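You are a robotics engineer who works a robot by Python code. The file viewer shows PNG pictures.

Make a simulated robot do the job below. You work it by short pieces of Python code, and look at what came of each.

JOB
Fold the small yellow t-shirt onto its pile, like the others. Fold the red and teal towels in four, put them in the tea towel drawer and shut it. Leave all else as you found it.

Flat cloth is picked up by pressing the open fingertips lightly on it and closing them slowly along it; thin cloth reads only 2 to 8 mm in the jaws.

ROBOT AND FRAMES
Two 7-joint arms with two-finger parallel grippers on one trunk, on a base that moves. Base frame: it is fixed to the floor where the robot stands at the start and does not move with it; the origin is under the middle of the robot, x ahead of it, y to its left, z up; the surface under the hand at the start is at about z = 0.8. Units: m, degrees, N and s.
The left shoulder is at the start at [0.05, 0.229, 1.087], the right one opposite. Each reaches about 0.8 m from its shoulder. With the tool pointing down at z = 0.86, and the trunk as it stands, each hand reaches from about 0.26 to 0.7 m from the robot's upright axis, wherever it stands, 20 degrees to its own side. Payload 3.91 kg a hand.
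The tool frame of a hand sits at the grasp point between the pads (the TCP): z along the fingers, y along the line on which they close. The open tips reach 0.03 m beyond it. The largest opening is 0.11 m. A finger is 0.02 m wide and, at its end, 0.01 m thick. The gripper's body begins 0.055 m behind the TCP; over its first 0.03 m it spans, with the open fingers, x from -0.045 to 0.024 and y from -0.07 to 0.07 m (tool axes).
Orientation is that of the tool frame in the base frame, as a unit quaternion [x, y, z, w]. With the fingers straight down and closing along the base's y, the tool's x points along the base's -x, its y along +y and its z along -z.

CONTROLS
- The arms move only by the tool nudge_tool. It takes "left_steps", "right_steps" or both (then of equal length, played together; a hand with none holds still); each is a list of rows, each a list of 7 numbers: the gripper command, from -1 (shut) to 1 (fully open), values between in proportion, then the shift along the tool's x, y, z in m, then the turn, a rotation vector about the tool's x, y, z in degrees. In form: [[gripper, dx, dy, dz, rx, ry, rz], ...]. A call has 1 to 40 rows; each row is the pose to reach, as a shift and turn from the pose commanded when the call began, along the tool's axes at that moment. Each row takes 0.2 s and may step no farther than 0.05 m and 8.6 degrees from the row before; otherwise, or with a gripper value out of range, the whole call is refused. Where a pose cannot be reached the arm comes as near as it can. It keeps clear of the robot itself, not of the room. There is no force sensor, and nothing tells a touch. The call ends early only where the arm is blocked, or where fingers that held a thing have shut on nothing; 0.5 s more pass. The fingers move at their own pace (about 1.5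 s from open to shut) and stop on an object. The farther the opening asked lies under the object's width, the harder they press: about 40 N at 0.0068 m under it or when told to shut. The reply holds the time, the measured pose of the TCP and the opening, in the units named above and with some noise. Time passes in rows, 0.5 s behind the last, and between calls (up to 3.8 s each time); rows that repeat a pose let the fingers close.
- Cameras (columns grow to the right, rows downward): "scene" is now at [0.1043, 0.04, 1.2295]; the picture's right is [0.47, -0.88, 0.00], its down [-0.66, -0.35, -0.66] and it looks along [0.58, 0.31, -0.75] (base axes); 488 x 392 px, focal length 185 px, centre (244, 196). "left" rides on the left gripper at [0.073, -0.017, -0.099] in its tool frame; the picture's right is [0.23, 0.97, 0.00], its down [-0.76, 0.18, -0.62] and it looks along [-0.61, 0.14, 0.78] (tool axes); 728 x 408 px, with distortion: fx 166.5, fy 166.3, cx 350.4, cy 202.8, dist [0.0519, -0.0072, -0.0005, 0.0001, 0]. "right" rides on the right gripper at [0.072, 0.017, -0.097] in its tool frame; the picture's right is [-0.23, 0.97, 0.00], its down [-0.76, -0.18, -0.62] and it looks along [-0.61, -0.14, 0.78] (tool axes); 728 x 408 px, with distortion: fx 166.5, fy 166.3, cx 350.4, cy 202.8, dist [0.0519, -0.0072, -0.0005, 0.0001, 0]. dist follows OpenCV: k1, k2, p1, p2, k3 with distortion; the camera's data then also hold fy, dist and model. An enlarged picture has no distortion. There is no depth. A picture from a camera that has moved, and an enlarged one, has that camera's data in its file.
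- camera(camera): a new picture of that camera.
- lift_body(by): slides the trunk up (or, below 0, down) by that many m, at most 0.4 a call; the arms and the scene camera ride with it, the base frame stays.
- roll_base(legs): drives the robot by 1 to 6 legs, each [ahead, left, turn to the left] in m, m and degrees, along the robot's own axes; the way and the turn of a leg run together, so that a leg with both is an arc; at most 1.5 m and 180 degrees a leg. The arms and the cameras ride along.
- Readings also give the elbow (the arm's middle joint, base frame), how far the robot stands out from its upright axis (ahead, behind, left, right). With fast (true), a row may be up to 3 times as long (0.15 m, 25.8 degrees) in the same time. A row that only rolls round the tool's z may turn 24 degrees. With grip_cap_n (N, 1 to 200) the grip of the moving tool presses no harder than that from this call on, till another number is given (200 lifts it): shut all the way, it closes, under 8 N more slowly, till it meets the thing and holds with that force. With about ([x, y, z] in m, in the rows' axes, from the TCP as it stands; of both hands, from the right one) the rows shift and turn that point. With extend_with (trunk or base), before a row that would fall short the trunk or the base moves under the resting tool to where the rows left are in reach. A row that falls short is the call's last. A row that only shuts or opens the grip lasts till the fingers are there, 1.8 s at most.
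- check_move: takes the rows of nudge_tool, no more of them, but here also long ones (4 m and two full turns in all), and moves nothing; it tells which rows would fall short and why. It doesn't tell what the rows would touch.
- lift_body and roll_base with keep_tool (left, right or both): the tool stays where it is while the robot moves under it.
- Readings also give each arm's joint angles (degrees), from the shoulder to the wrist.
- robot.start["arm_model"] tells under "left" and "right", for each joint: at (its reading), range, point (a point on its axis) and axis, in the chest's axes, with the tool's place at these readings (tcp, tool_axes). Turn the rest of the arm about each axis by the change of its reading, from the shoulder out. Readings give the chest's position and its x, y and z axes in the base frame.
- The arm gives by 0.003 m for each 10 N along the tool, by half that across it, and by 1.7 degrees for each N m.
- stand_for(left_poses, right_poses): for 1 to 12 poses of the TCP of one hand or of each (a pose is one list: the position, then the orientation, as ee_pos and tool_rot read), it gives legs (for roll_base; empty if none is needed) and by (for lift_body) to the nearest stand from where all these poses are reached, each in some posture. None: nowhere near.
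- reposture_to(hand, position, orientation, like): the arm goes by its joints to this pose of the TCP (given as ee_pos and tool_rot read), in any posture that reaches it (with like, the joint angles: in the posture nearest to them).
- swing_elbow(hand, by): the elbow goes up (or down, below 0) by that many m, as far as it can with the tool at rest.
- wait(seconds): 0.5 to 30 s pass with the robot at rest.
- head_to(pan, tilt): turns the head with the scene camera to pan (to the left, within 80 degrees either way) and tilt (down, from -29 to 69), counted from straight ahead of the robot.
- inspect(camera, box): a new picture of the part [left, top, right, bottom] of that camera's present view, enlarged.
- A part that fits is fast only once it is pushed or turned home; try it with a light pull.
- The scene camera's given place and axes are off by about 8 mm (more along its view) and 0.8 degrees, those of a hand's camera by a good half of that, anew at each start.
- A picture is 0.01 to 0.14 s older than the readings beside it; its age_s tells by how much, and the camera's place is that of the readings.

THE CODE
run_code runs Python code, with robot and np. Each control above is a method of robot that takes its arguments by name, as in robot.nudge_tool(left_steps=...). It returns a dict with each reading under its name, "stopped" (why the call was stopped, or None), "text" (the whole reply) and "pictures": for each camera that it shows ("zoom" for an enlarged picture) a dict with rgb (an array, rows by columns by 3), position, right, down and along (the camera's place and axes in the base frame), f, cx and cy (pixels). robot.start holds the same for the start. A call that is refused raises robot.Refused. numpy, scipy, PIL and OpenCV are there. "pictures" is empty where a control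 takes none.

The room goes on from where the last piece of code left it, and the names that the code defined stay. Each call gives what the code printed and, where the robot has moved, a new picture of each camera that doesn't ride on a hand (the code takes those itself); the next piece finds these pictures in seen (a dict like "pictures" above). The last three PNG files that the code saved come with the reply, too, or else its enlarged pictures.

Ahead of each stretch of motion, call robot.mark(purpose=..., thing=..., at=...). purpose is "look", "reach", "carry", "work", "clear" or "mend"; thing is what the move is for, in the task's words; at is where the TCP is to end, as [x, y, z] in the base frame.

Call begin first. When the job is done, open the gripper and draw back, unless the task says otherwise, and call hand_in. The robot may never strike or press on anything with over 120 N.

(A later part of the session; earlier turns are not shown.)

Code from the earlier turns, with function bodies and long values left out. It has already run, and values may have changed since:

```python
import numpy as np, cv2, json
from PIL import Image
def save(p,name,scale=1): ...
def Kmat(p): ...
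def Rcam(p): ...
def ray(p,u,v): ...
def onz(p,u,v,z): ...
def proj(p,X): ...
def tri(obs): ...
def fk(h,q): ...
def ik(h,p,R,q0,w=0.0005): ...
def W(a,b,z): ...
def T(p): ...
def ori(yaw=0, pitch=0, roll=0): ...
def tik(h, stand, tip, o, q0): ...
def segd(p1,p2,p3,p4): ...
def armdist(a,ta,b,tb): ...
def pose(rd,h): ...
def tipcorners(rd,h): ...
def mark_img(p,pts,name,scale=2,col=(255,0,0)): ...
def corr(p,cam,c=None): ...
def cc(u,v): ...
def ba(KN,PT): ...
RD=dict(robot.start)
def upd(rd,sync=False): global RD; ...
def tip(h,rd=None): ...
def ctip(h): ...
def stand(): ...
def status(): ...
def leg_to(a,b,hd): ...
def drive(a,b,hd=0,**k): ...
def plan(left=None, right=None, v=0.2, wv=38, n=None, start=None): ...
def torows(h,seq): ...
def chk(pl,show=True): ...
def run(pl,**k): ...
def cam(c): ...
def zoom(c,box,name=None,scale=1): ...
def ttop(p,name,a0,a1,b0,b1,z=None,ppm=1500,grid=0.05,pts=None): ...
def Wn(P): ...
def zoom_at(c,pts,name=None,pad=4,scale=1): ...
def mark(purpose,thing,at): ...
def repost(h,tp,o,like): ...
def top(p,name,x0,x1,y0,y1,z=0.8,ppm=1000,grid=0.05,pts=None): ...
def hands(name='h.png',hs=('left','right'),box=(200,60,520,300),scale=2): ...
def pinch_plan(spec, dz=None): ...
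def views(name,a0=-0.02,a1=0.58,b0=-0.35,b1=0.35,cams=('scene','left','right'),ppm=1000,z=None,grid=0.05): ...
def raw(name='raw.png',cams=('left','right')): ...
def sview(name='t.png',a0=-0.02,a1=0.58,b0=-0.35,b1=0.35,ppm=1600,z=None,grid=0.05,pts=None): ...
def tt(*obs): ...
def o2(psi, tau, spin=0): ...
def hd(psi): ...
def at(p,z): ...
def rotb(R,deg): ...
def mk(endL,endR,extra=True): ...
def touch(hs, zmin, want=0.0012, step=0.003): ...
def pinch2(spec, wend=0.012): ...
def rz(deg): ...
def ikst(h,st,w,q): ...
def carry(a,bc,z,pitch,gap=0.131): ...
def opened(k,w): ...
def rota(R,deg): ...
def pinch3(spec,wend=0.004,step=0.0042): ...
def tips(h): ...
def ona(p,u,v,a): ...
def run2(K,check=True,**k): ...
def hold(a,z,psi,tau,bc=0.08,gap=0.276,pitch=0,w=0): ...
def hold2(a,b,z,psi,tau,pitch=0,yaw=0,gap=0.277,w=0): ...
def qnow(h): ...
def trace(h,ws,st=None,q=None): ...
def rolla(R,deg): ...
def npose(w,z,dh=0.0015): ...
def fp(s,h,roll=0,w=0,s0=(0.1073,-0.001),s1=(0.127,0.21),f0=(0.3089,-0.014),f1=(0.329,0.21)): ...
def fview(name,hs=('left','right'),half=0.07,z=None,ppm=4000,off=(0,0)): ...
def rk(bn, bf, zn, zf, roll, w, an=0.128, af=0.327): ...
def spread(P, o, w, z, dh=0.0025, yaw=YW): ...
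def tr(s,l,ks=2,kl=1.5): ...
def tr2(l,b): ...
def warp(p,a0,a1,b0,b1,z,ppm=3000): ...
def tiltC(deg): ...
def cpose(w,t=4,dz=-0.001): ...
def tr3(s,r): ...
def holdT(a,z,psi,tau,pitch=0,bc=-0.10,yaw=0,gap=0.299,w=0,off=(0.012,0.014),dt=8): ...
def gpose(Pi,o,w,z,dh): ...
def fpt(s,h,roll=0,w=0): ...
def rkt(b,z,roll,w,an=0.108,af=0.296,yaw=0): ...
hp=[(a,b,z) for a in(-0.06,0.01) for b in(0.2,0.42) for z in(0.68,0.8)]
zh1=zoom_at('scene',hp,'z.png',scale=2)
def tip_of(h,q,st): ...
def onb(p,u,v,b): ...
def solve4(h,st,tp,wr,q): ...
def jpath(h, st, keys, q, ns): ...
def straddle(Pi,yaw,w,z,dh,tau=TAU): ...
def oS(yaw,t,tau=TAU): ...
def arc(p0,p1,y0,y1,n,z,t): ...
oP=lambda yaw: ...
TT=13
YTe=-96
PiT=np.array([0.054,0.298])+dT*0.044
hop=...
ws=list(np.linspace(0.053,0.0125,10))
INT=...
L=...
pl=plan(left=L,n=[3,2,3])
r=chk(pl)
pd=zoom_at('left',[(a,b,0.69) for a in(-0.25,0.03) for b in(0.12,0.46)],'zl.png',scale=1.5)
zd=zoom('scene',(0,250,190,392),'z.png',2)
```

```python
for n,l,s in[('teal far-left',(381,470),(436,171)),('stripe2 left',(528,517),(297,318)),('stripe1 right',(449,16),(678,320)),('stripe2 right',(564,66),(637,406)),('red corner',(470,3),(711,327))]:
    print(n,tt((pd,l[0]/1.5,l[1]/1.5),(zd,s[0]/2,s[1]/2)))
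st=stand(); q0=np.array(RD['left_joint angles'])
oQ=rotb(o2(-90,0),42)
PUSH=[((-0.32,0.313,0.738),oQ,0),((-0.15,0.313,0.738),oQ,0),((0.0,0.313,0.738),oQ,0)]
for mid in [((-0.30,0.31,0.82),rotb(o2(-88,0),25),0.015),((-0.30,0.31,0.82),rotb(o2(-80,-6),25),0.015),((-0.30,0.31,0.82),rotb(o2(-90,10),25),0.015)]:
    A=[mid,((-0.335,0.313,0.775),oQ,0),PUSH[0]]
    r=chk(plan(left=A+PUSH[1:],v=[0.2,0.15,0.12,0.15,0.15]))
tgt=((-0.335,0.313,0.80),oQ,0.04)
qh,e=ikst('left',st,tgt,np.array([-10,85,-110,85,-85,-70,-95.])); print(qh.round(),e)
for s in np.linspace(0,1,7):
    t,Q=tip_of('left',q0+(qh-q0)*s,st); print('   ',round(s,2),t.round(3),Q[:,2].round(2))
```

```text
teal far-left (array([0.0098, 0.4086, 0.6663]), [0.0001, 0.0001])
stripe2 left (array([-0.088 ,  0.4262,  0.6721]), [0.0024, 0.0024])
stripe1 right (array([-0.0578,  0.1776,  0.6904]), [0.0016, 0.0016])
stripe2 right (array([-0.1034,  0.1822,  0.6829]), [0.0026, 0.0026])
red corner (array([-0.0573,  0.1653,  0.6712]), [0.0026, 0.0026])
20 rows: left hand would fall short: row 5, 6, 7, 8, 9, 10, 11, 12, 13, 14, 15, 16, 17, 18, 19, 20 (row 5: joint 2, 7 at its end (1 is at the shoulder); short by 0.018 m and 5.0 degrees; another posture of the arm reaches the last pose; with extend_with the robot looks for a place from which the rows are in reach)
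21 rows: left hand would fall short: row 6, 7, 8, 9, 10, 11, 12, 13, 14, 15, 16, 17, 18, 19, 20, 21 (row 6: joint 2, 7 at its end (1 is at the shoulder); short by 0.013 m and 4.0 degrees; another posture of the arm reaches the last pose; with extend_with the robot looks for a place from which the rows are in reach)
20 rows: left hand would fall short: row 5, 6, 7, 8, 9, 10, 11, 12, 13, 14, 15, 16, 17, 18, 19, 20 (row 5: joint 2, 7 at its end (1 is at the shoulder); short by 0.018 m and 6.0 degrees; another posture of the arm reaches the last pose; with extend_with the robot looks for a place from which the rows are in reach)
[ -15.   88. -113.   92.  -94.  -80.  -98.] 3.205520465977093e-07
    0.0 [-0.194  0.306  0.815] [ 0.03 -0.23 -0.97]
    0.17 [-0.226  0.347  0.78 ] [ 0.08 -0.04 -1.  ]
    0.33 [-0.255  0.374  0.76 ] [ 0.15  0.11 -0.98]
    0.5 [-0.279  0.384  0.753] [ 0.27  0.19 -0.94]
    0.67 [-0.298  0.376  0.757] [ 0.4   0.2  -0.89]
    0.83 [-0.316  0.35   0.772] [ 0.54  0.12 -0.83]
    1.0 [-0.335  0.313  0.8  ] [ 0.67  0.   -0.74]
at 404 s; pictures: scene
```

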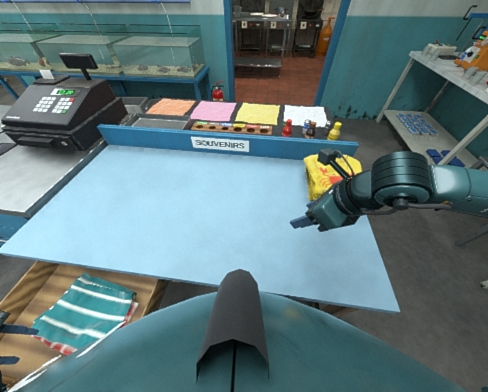

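```python
res=[]
for yaw in(-45,-20,0,20,40):
  for pit in(25,38):
    for bb in(0.313,0.20):
        o=rotb(o2(yaw,0),pit); 
        om=rotb(o2((yaw-92)/2,6),pit*0.3)
        A=[((-0.27,0.5*(0.305+bb),0.825),om,0.015),((-0.335,bb,0.79),o,0),((-0.32,bb,0.738),o,0),((0.0,bb,0.738),o,0)]
        p_=plan(left=A,v=[0.2,0.15,0.12,0.15]); r=chk(p_,show=False)
        print(yaw,pit,bb,len(p_['left']),r['text'][:150])
```

```text
-45 25 0.313 22 left hand would fall short: row 10, 11, 12, 13, 19, 20, 21, 22 (row 10: joint 2, 3 at its end (1 is at the shoulder); short by 0.007 m and 0.0 degrees
-45 25 0.2 22 left hand would fall short: row 7, 8, 9, 10, 11, 12, 13, 14 (row 7: joint 3 at its end (1 is at the shoulder); short by 0.024 m and 6.0 degrees; anoth
-45 38 0.313 23 left hand would fall short: row 9, 10, 11, 12, 13, 14, 15, 16, 17, 18, 19, 20, 21, 22, 23 (row 9: joint 2, 3, 7 at its end (1 is at the shoulder); sho
-45 38 0.2 23 left hand would fall short: row 7, 8, 9, 10, 11, 12, 13, 14, 15, 16, 17, 18, 19, 20, 21, 22, 23 (row 7: joint 2, 3 at its end (1 is at the shoulder); 
-20 25 0.313 25 left hand would fall short: row 13, 14, 15, 16, 22, 23, 24, 25 (row 13: joint 2, 3 at its end (1 is at the shoulder); short by 0.007 m and 0.0 degrees
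-20 25 0.2 25 left hand would fall short: row 9, 10, 11, 12, 13, 14, 15, 16, 17, 18, 19, 20 (row 9: joint 3 at its end (1 is at the shoulder); short by 0.017 m and 
-20 38 0.313 25 left hand would fall short: row 11, 12, 13, 14, 15, 16, 17, 18, 19, 20, 21, 22, 23, 24, 25 (row 11: joint 2, 3 at its end (1 is at the shoulder); shor
-20 38 0.2 25 left hand would fall short: row 8, 9, 10, 11, 12, 13, 14, 15, 16, 17, 18, 19, 20, 21, 22, 23, 24, 25 (row 8: joint 2, 3 at its end (1 is at the should
0 25 0.313 28 left hand would fall short: row 16, 17, 18, 19, 25, 26, 27, 28 (row 16: joint 2, 3 at its end (1 is at the shoulder); short by 0.006 m and 0.0 degrees
0 25 0.2 28 left hand would fall short: row 12, 13, 14, 15, 16, 17, 18, 19, 20, 21, 22, 23, 24, 25, 26, 27, 28 (row 12: joint 2, 3 at its end (1 is at the shoulde
0 38 0.313 28 left hand would fall short: row 14, 15, 16, 17, 18, 19, 20, 21, 22, 23, 24, 25, 26, 27, 28 (row 14: joint 2, 3 at its end (1 is at the shoulder); shor
0 38 0.2 28 left hand would fall short: row 11, 12, 13, 14, 15, 16, 17, 18, 19, 20, 21, 22, 23, 24, 25, 26, 27, 28 (row 11: joint 2, 3 at its end (1 is at the sho
20 25 0.313 30 left hand would fall short: row 18, 19, 20, 21, 27, 28, 29, 30 (row 18: joint 2, 3 at its end (1 is at the shoulder); short by 0.005 m and 0.0 degrees
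20 25 0.2 30 left hand would fall short: row 13, 14, 15, 16, 17, 18, 19, 20, 21, 22, 23, 24, 25, 26 (row 13: joint 3 at its end (1 is at the shoulder); short by 0.
20 38 0.313 30 left hand would fall short: row 16, 17, 18, 19, 20, 21, 22, 23, 24, 25, 26, 27, 28, 29, 30 (row 16: joint 2, 3 at its end (1 is at the shoulder); shor
20 38 0.2 30 left hand would fall short: row 12, 13, 14, 15, 16, 17, 18, 19, 20, 21, 22, 23, 24, 25, 26, 27, 28, 29, 30 (row 12: joint 2, 3 at its end (1 is at the
40 25 0.313 32 left hand would fall short: row 20, 21, 22, 23, 29, 30, 31, 32 (row 20: joint 2, 3 at its end (1 is at the shoulder); short by 0.005 m and 0.0 degrees
40 25 0.2 32 left hand would fall short: row 15, 16, 17, 18, 19, 20, 21, 22, 23, 24, 25, 26, 27, 28, 29, 30, 31, 32 (row 15: joint 2, 3 at its end (1 is at the sho
40 38 0.313 33 left hand would fall short: row 19, 20, 21, 22, 23, 24, 25, 26, 27, 28, 29, 30, 31, 32, 33 (row 19: joint 2, 3 at its end (1 is at the shoulder); shor
40 38 0.2 33 left hand would fall short: row 14, 15, 16, 17, 18, 19, 20, 21, 22, 23, 24, 25, 26, 27, 28, 29, 30, 31, 32, 33 (row 14: joint 2, 3 at its end (1 is at
at 404 s; pictures: scene
```

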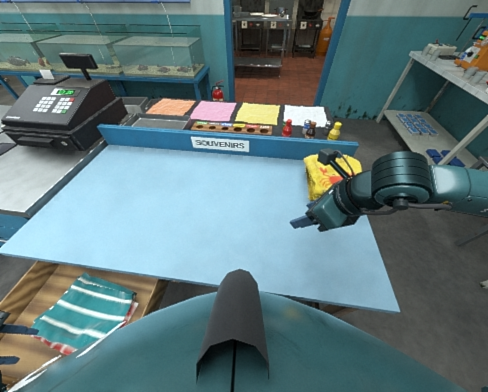

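```python
for lean0,p0_,lean1,p1_ in[(28,-4,15,22),(32,0,20,25),(25,-8,12,25),(30,0,25,30)]:
    o0=rotb(o2(-90,lean0),p0_); o1=rotb(o2(-90,lean1),p1_)
    A=[((-0.29,0.305,0.82),o0,0.01),((-0.325,0.30,0.79),o0,0),((-0.32,0.30,0.745),o0,0),((-0.17,0.30,0.745),rotb(o2(-90,lean0),p0_+6),0),((0.0,0.30,0.742),o1,0)]
    p_=plan(left=A,v=[0.2,0.15,0.12,0.15,0.12]); r=chk(p_,show=False); print(lean0,p0_,lean1,p1_,len(p_['left']),r['text'][:150])
    q=q0.copy(); tr_=[]
    for tc,R_,w_ in p_['left'][::2]:
        q,e=ikst('left',st,(T(tc+0.03*R_[:,2]),R_),q); tr_.append(q[4:].round().astype(int).tolist())
    print(tr_)
for z,pit in[(0.86,25),(0.88,30),(0.85,15)]:
    tgt=((-0.335,0.313,z),rotb(o2(-90,0),pit),0.04)
    qh,e=ikst('left',st,tgt,np.array([-10,105,-90,105,-85,-60,-95.])); print(qh.round(),e,[tip_of('left',q0+(qh-q0)*s,st)[0][[0,2]].round(3).tolist() for s in np.linspace(0,1,7)])
```

```text
28 -4 15 22 20 every row is in reach
[[-27, 26, -157], [-17, 40, -170], [-23, 39, -170], [-22, 38, -170], [-27, 39, -164], [-34, 41, -153], [-36, 39, -148], [-38, 34, -144], [-40, 28, -142], [-41, 22, -141]]
32 0 20 25 20 left hand would fall short: row 18, 19, 20 (row 18: joint 2, 3 at its end (1 is at the shoulder); short by 0.02 m and 3.0 degrees; another posture of 
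[[-22, 27, -163], [-22, 48, -170], [-29, 48, -170], [-25, 43, -170], [-23, 44, -170], [-22, 45, -165], [-23, 42, -162], [-22, 37, -161], [-20, 32, -162], [-18, 27, -164]]
25 -8 12 25 20 every row is in reach
[[-33, 25, -150], [-24, 37, -160], [-23, 34, -165], [-23, 33, -165], [-29, 34, -158], [-41, 38, -143], [-45, 37, -137], [-48, 31, -135], [-50, 25, -133], [-53, 18, -133]]
30 0 25 30 20 left hand would fall short: row 18, 19, 20 (row 18: joint 2, 3 at its end (1 is at the shoulder); short by 0.01 m and 2.0 degrees; another posture of 
[[-23, 26, -161], [-22, 45, -170], [-29, 45, -170], [-26, 41, -170], [-24, 42, -170], [-26, 42, -162], [-24, 41, -161], [-18, 38, -166], [-14, 35, -170], [-18, 34, -170]]
[ -22.  109. -104.  111.  -97.  -59.  -98.] 3.946317136143891e-07 [[-0.194, 0.815], [-0.231, 0.799], [-0.263, 0.794], [-0.287, 0.799], [-0.307, 0.811], [-0.322, 0.831], [-0.335, 0.86]]
[ -24.  109. -106.  110.  -98.  -69.  -98.] 5.055052607911512e-07 [[-0.194, 0.815], [-0.233, 0.797], [-0.265, 0.794], [-0.29, 0.802], [-0.308, 0.818], [-0.323, 0.844], [-0.335, 0.88]]
[ -19.  114. -100.  116.  -94.  -43.  -98.] 4.17246635019133e-07 [[-0.194, 0.815], [-0.23, 0.804], [-0.261, 0.801], [-0.286, 0.805], [-0.306, 0.815], [-0.322, 0.83], [-0.335, 0.85]]
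at 404 s; pictures: scene
```

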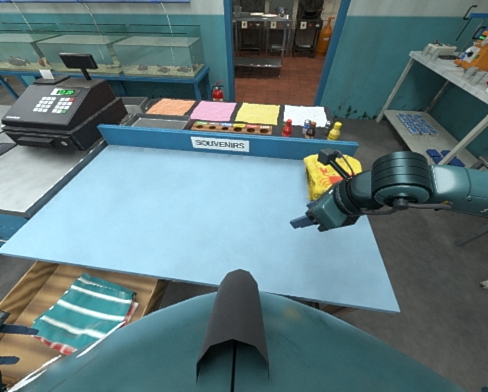

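```python
mark('reach','tea towel drawer, its front',(-0.305,0.313,0.742))
tgt=((-0.335,0.313,0.86),rotb(o2(-90,0),25),0.04)
qh,e=ikst('left',st,tgt,np.array([-10,105,-90,105,-85,-60,-95.]))
rd=repost('left',tgt[0],tgt[1],qh); status()
A=[((-0.342,0.313,0.785),oQ,0.0),((-0.312,0.313,0.742),oQ,0)]
B=[((-0.29,0.313,0.742),oQ,0),((-0.025,0.313,0.742),oQ,0)]
r=chk(plan(left=A+B+[((0.005,0.313,0.742),oQ,0)],v=0.12))
if 'every row' in r['text']:
    ok=run(plan(left=A,n=[4,3])); status()
    hands('h.png',hs=('left',),box=(230,60,470,260))
```

```text
t 406.4 stand [-0.261 -0.204  7.7    1.227]
left tip [-0.335   0.3124  0.8605] cmd [-0.335  0.313  0.86 ] rot err 0.2 w 0.0395 q [-21.9, 108.6, -104.4, 110.5, -96.9, -60.2, -98.1] elb [-0.25  0.33  1.3 ]
right tip [ 0.1409 -0.2934  0.98  ] cmd [ 0.1406 -0.2936  0.98  ] rot err 0.0 w 0.0601 q [73.6, 62.9, -84.7, 136.3, -116.3, 64.4, 31.9] elb [ 0.01 -0.67  1.18]
22 rows: every row is in reach
t 408.4 stand [-0.261 -0.204  7.7    1.227]
left tip [-0.3113  0.3134  0.7417] cmd [-0.312  0.313  0.742] rot err 0.1 w 0.0 q [-17.0, 80.8, -104.2, 83.1, -92.5, -72.8, -96.2] elb [-0.3   0.33  1.16]
right tip [ 0.1409 -0.2935  0.98  ] cmd [ 0.1406 -0.2936  0.98  ] rot err 0.0 w 0.0601 q [73.6, 62.9, -84.7, 136.3, -116.3, 64.4, 31.9] elb [ 0.01 -0.67  1.18]
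at 408 s; pictures: scene, h.png
```

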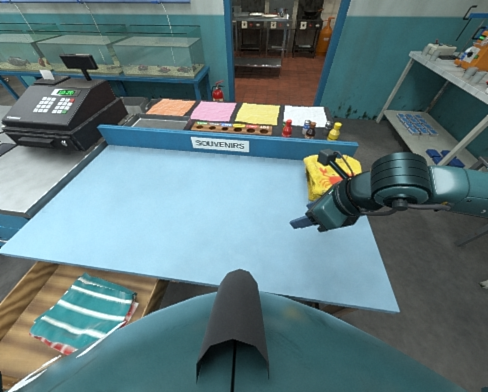

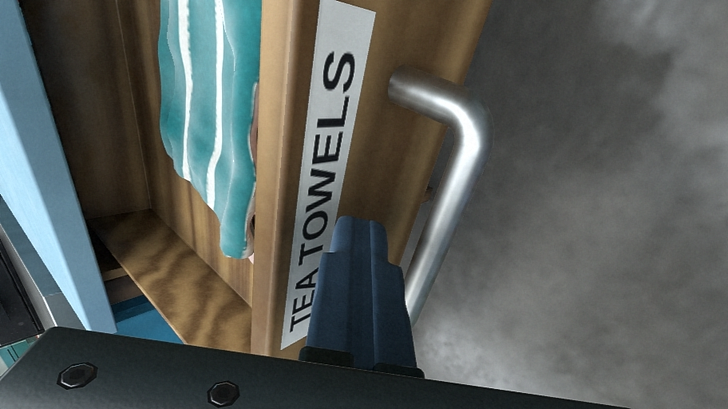

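```python
mark('work','tea towel drawer, push shut',(-0.007,0.313,0.742))
B=[((-0.29,0.313,0.742),oQ,0),((-0.04,0.313,0.742),oQ,0),((-0.014,0.313,0.742),oQ,0)]
pl=plan(left=B,v=[0.05,0.12,0.06]); r=chk(pl)
if 'every row' in r['text']: run(pl)
status()
hands('h.png',hs=('left',),box=(230,60,470,260))
```

```text
17 rows: every row is in reach
t 412.1 stand [-0.261 -0.204  7.7    1.227]
left tip [-0.0221  0.3123  0.7418] cmd [-0.014  0.313  0.742] rot err 1.0 w 0.0 q [8.2, 86.2, -78.5, 96.9, -78.2, -21.3, -111.3] elb [-0.27  0.33  1.19]
right tip [ 0.14   -0.2936  0.9805] cmd [ 0.1406 -0.2936  0.98  ] rot err 0.3 w 0.0601 q [73.6, 62.9, -84.7, 136.3, -116.3, 64.4, 31.9] elb [ 0.01 -0.67  1.18]
at 412 s; pictures: scene, h.png
```

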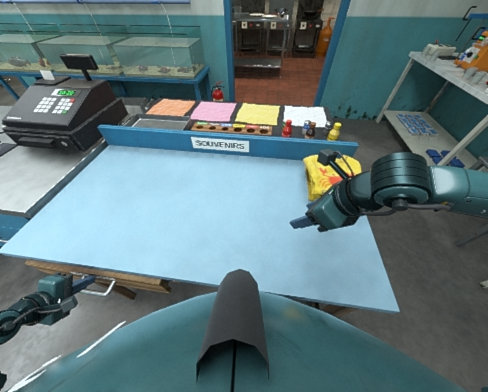

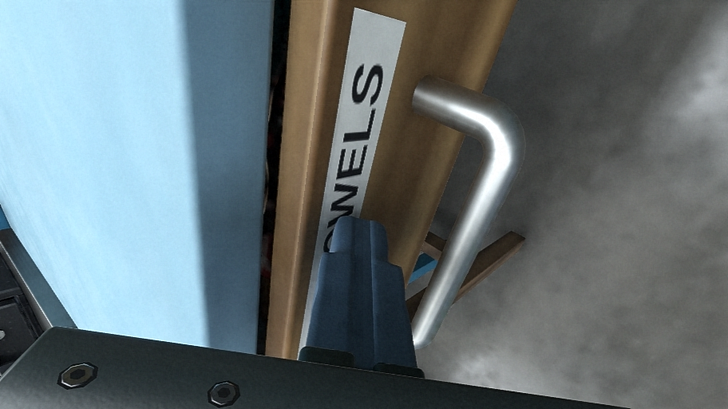

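```python
run(plan(left=[((0.006,0.313,0.742),oQ,0)],v=0.035)); status()
zh3=zoom_at('scene',hp,'z.png',scale=2)
A_=np.array(zh1['rgb']); B_=np.array(zh3['rgb']); print(A_.shape,B_.shape,zh1['f'],zh3['f'],zh1['cx'],zh3['cx'],T(zh1['position']).round(4),T(zh3['position']).round(4))
Image.fromarray(np.hstack([warp(zh1,-0.08,0.03,0.2,0.42,0.716,2500),warp(zh3,-0.08,0.03,0.2,0.42,0.716,2500)])).save('cmp.png')
```

```text
t 412.9 stand [-0.261 -0.204  7.7    1.227]
left tip [-0.0038  0.3123  0.7415] cmd [0.006 0.313 0.742] rot err 1.1 w 0.0 q [9.9, 84.9, -77.0, 95.9, -75.4, -18.1, -114.1] elb [-0.27  0.33  1.18]
right tip [ 0.1398 -0.2938  0.9806] cmd [ 0.1406 -0.2936  0.98  ] rot err 0.3 w 0.0601 q [73.6, 62.9, -84.7, 136.3, -116.3, 64.4, 31.9] elb [ 0.01 -0.67  1.18]
(392, 488, 3) (392, 488, 3) 806.3 806.3 936.8 936.8 [-0.1303 -0.19    1.3545] [-0.1316 -0.1905  1.3554]
at 413 s; pictures: scene, z.png, cmp.png
```

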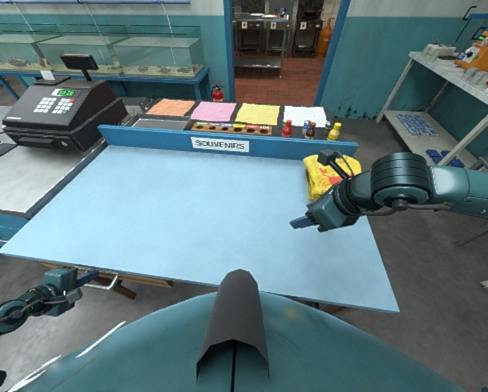

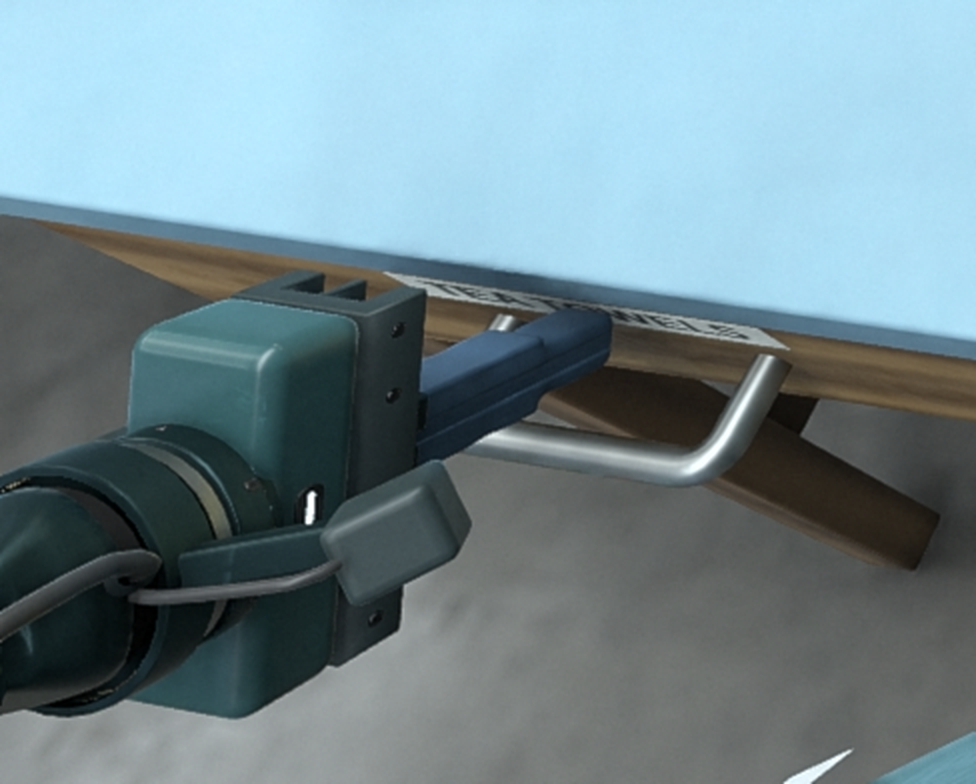

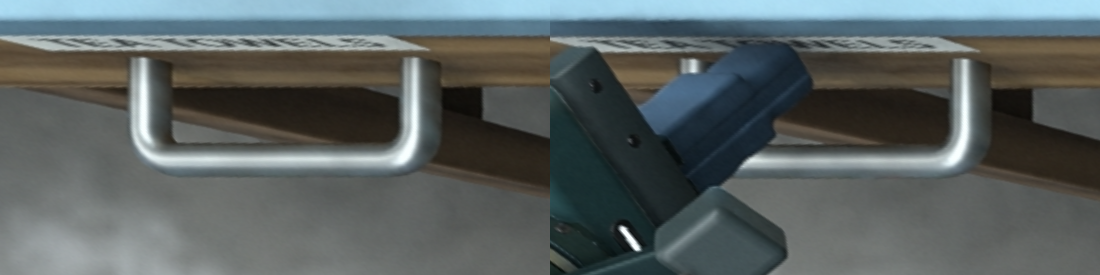

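```python
mark('clear','tea towel drawer, shut',(-0.13,0.313,0.85))
A=[((-0.05,0.313,0.77),oQ,0.0),((-0.13,0.313,0.85),oQ,0.07)]
pl=plan(left=A,n=[3,5]); r=chk(pl)
if 'every row' in r['text']: run(pl)
status()
zh4=zoom_at('scene',hp,'z.png',scale=2)
zp=zoom_at('scene',[(a,b,z) for a in(0.28,0.58) for b in(-0.6,-0.3) for z in(0.8,0.91)],'zp.png',scale=2)
zpr=zoom_at('right',[(a,b,z) for a in(0.3,0.56) for b in(-0.58,-0.32) for z in(0.8,0.91)],'zpr.png',scale=1.5)
```

```text
8 rows: every row is in reach
t 415.1 stand [-0.261 -0.204  7.7    1.227]
left tip [-0.1298  0.3131  0.8501] cmd [-0.13   0.313  0.85 ] rot err 0.3 w 0.0697 q [2.7, 110.0, -91.8, 116.1, -91.2, -40.4, -99.2] elb [-0.28  0.32  1.32]
right tip [ 0.1408 -0.2932  0.9802] cmd [ 0.1406 -0.2936  0.98  ] rot err 0.0 w 0.0601 q [73.6, 62.8, -84.7, 136.3, -116.3, 64.4, 31.9] elb [ 0.01 -0.67  1.18]
at 415 s; pictures: scene, z.png, zp.png, zpr.png
```

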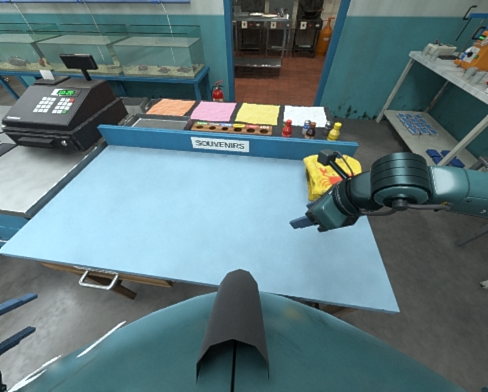

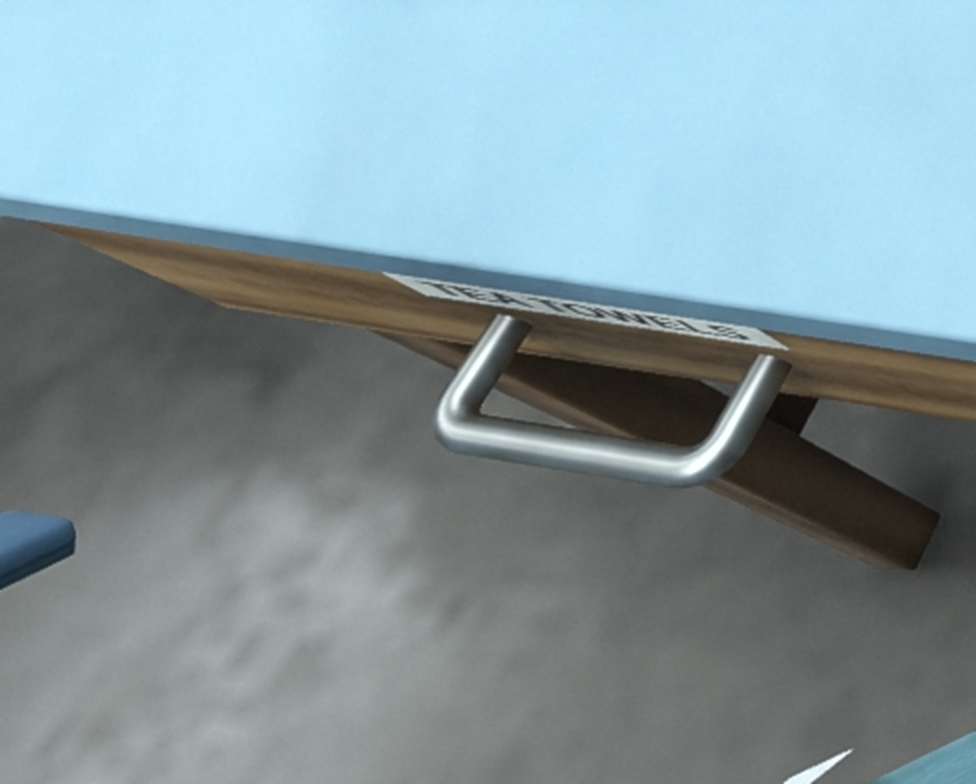

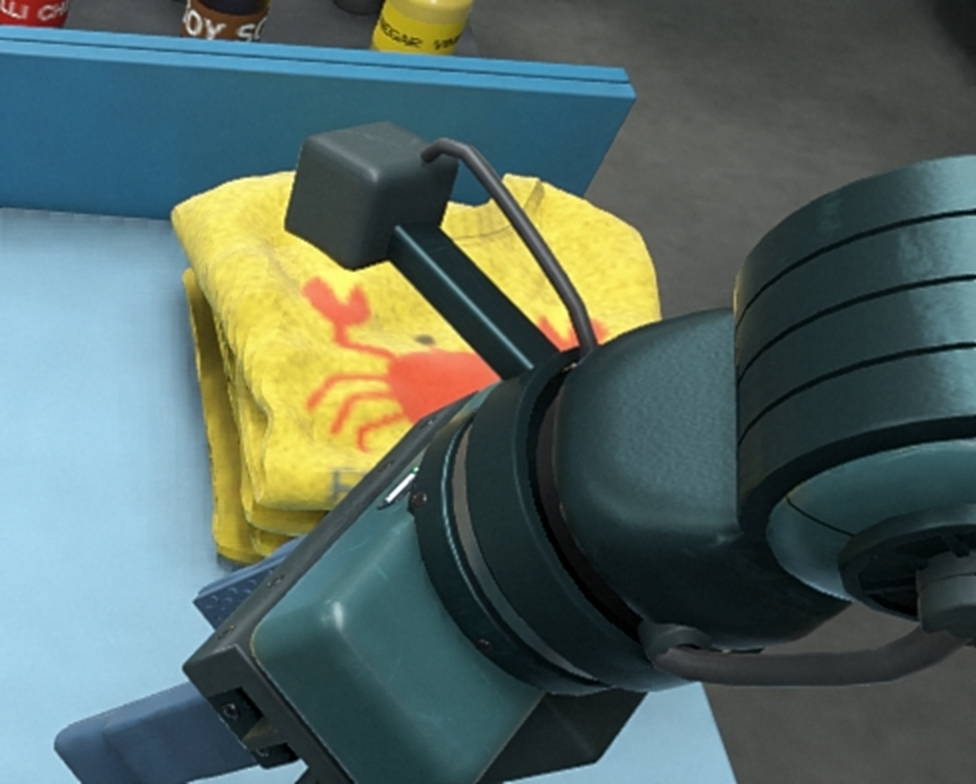

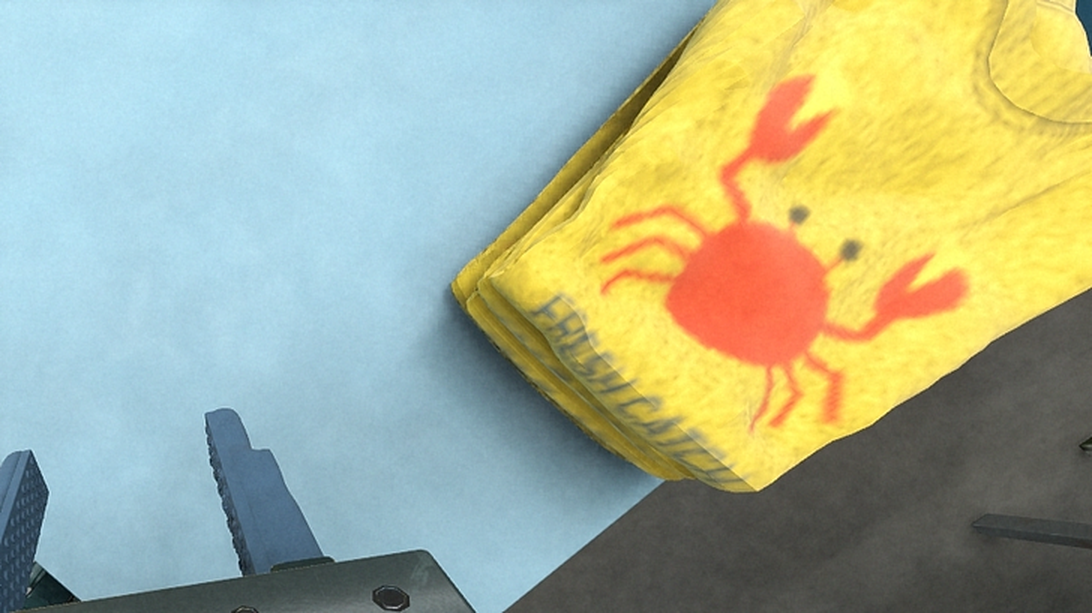

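Request:
hand_in()

```text
Handed in.
```

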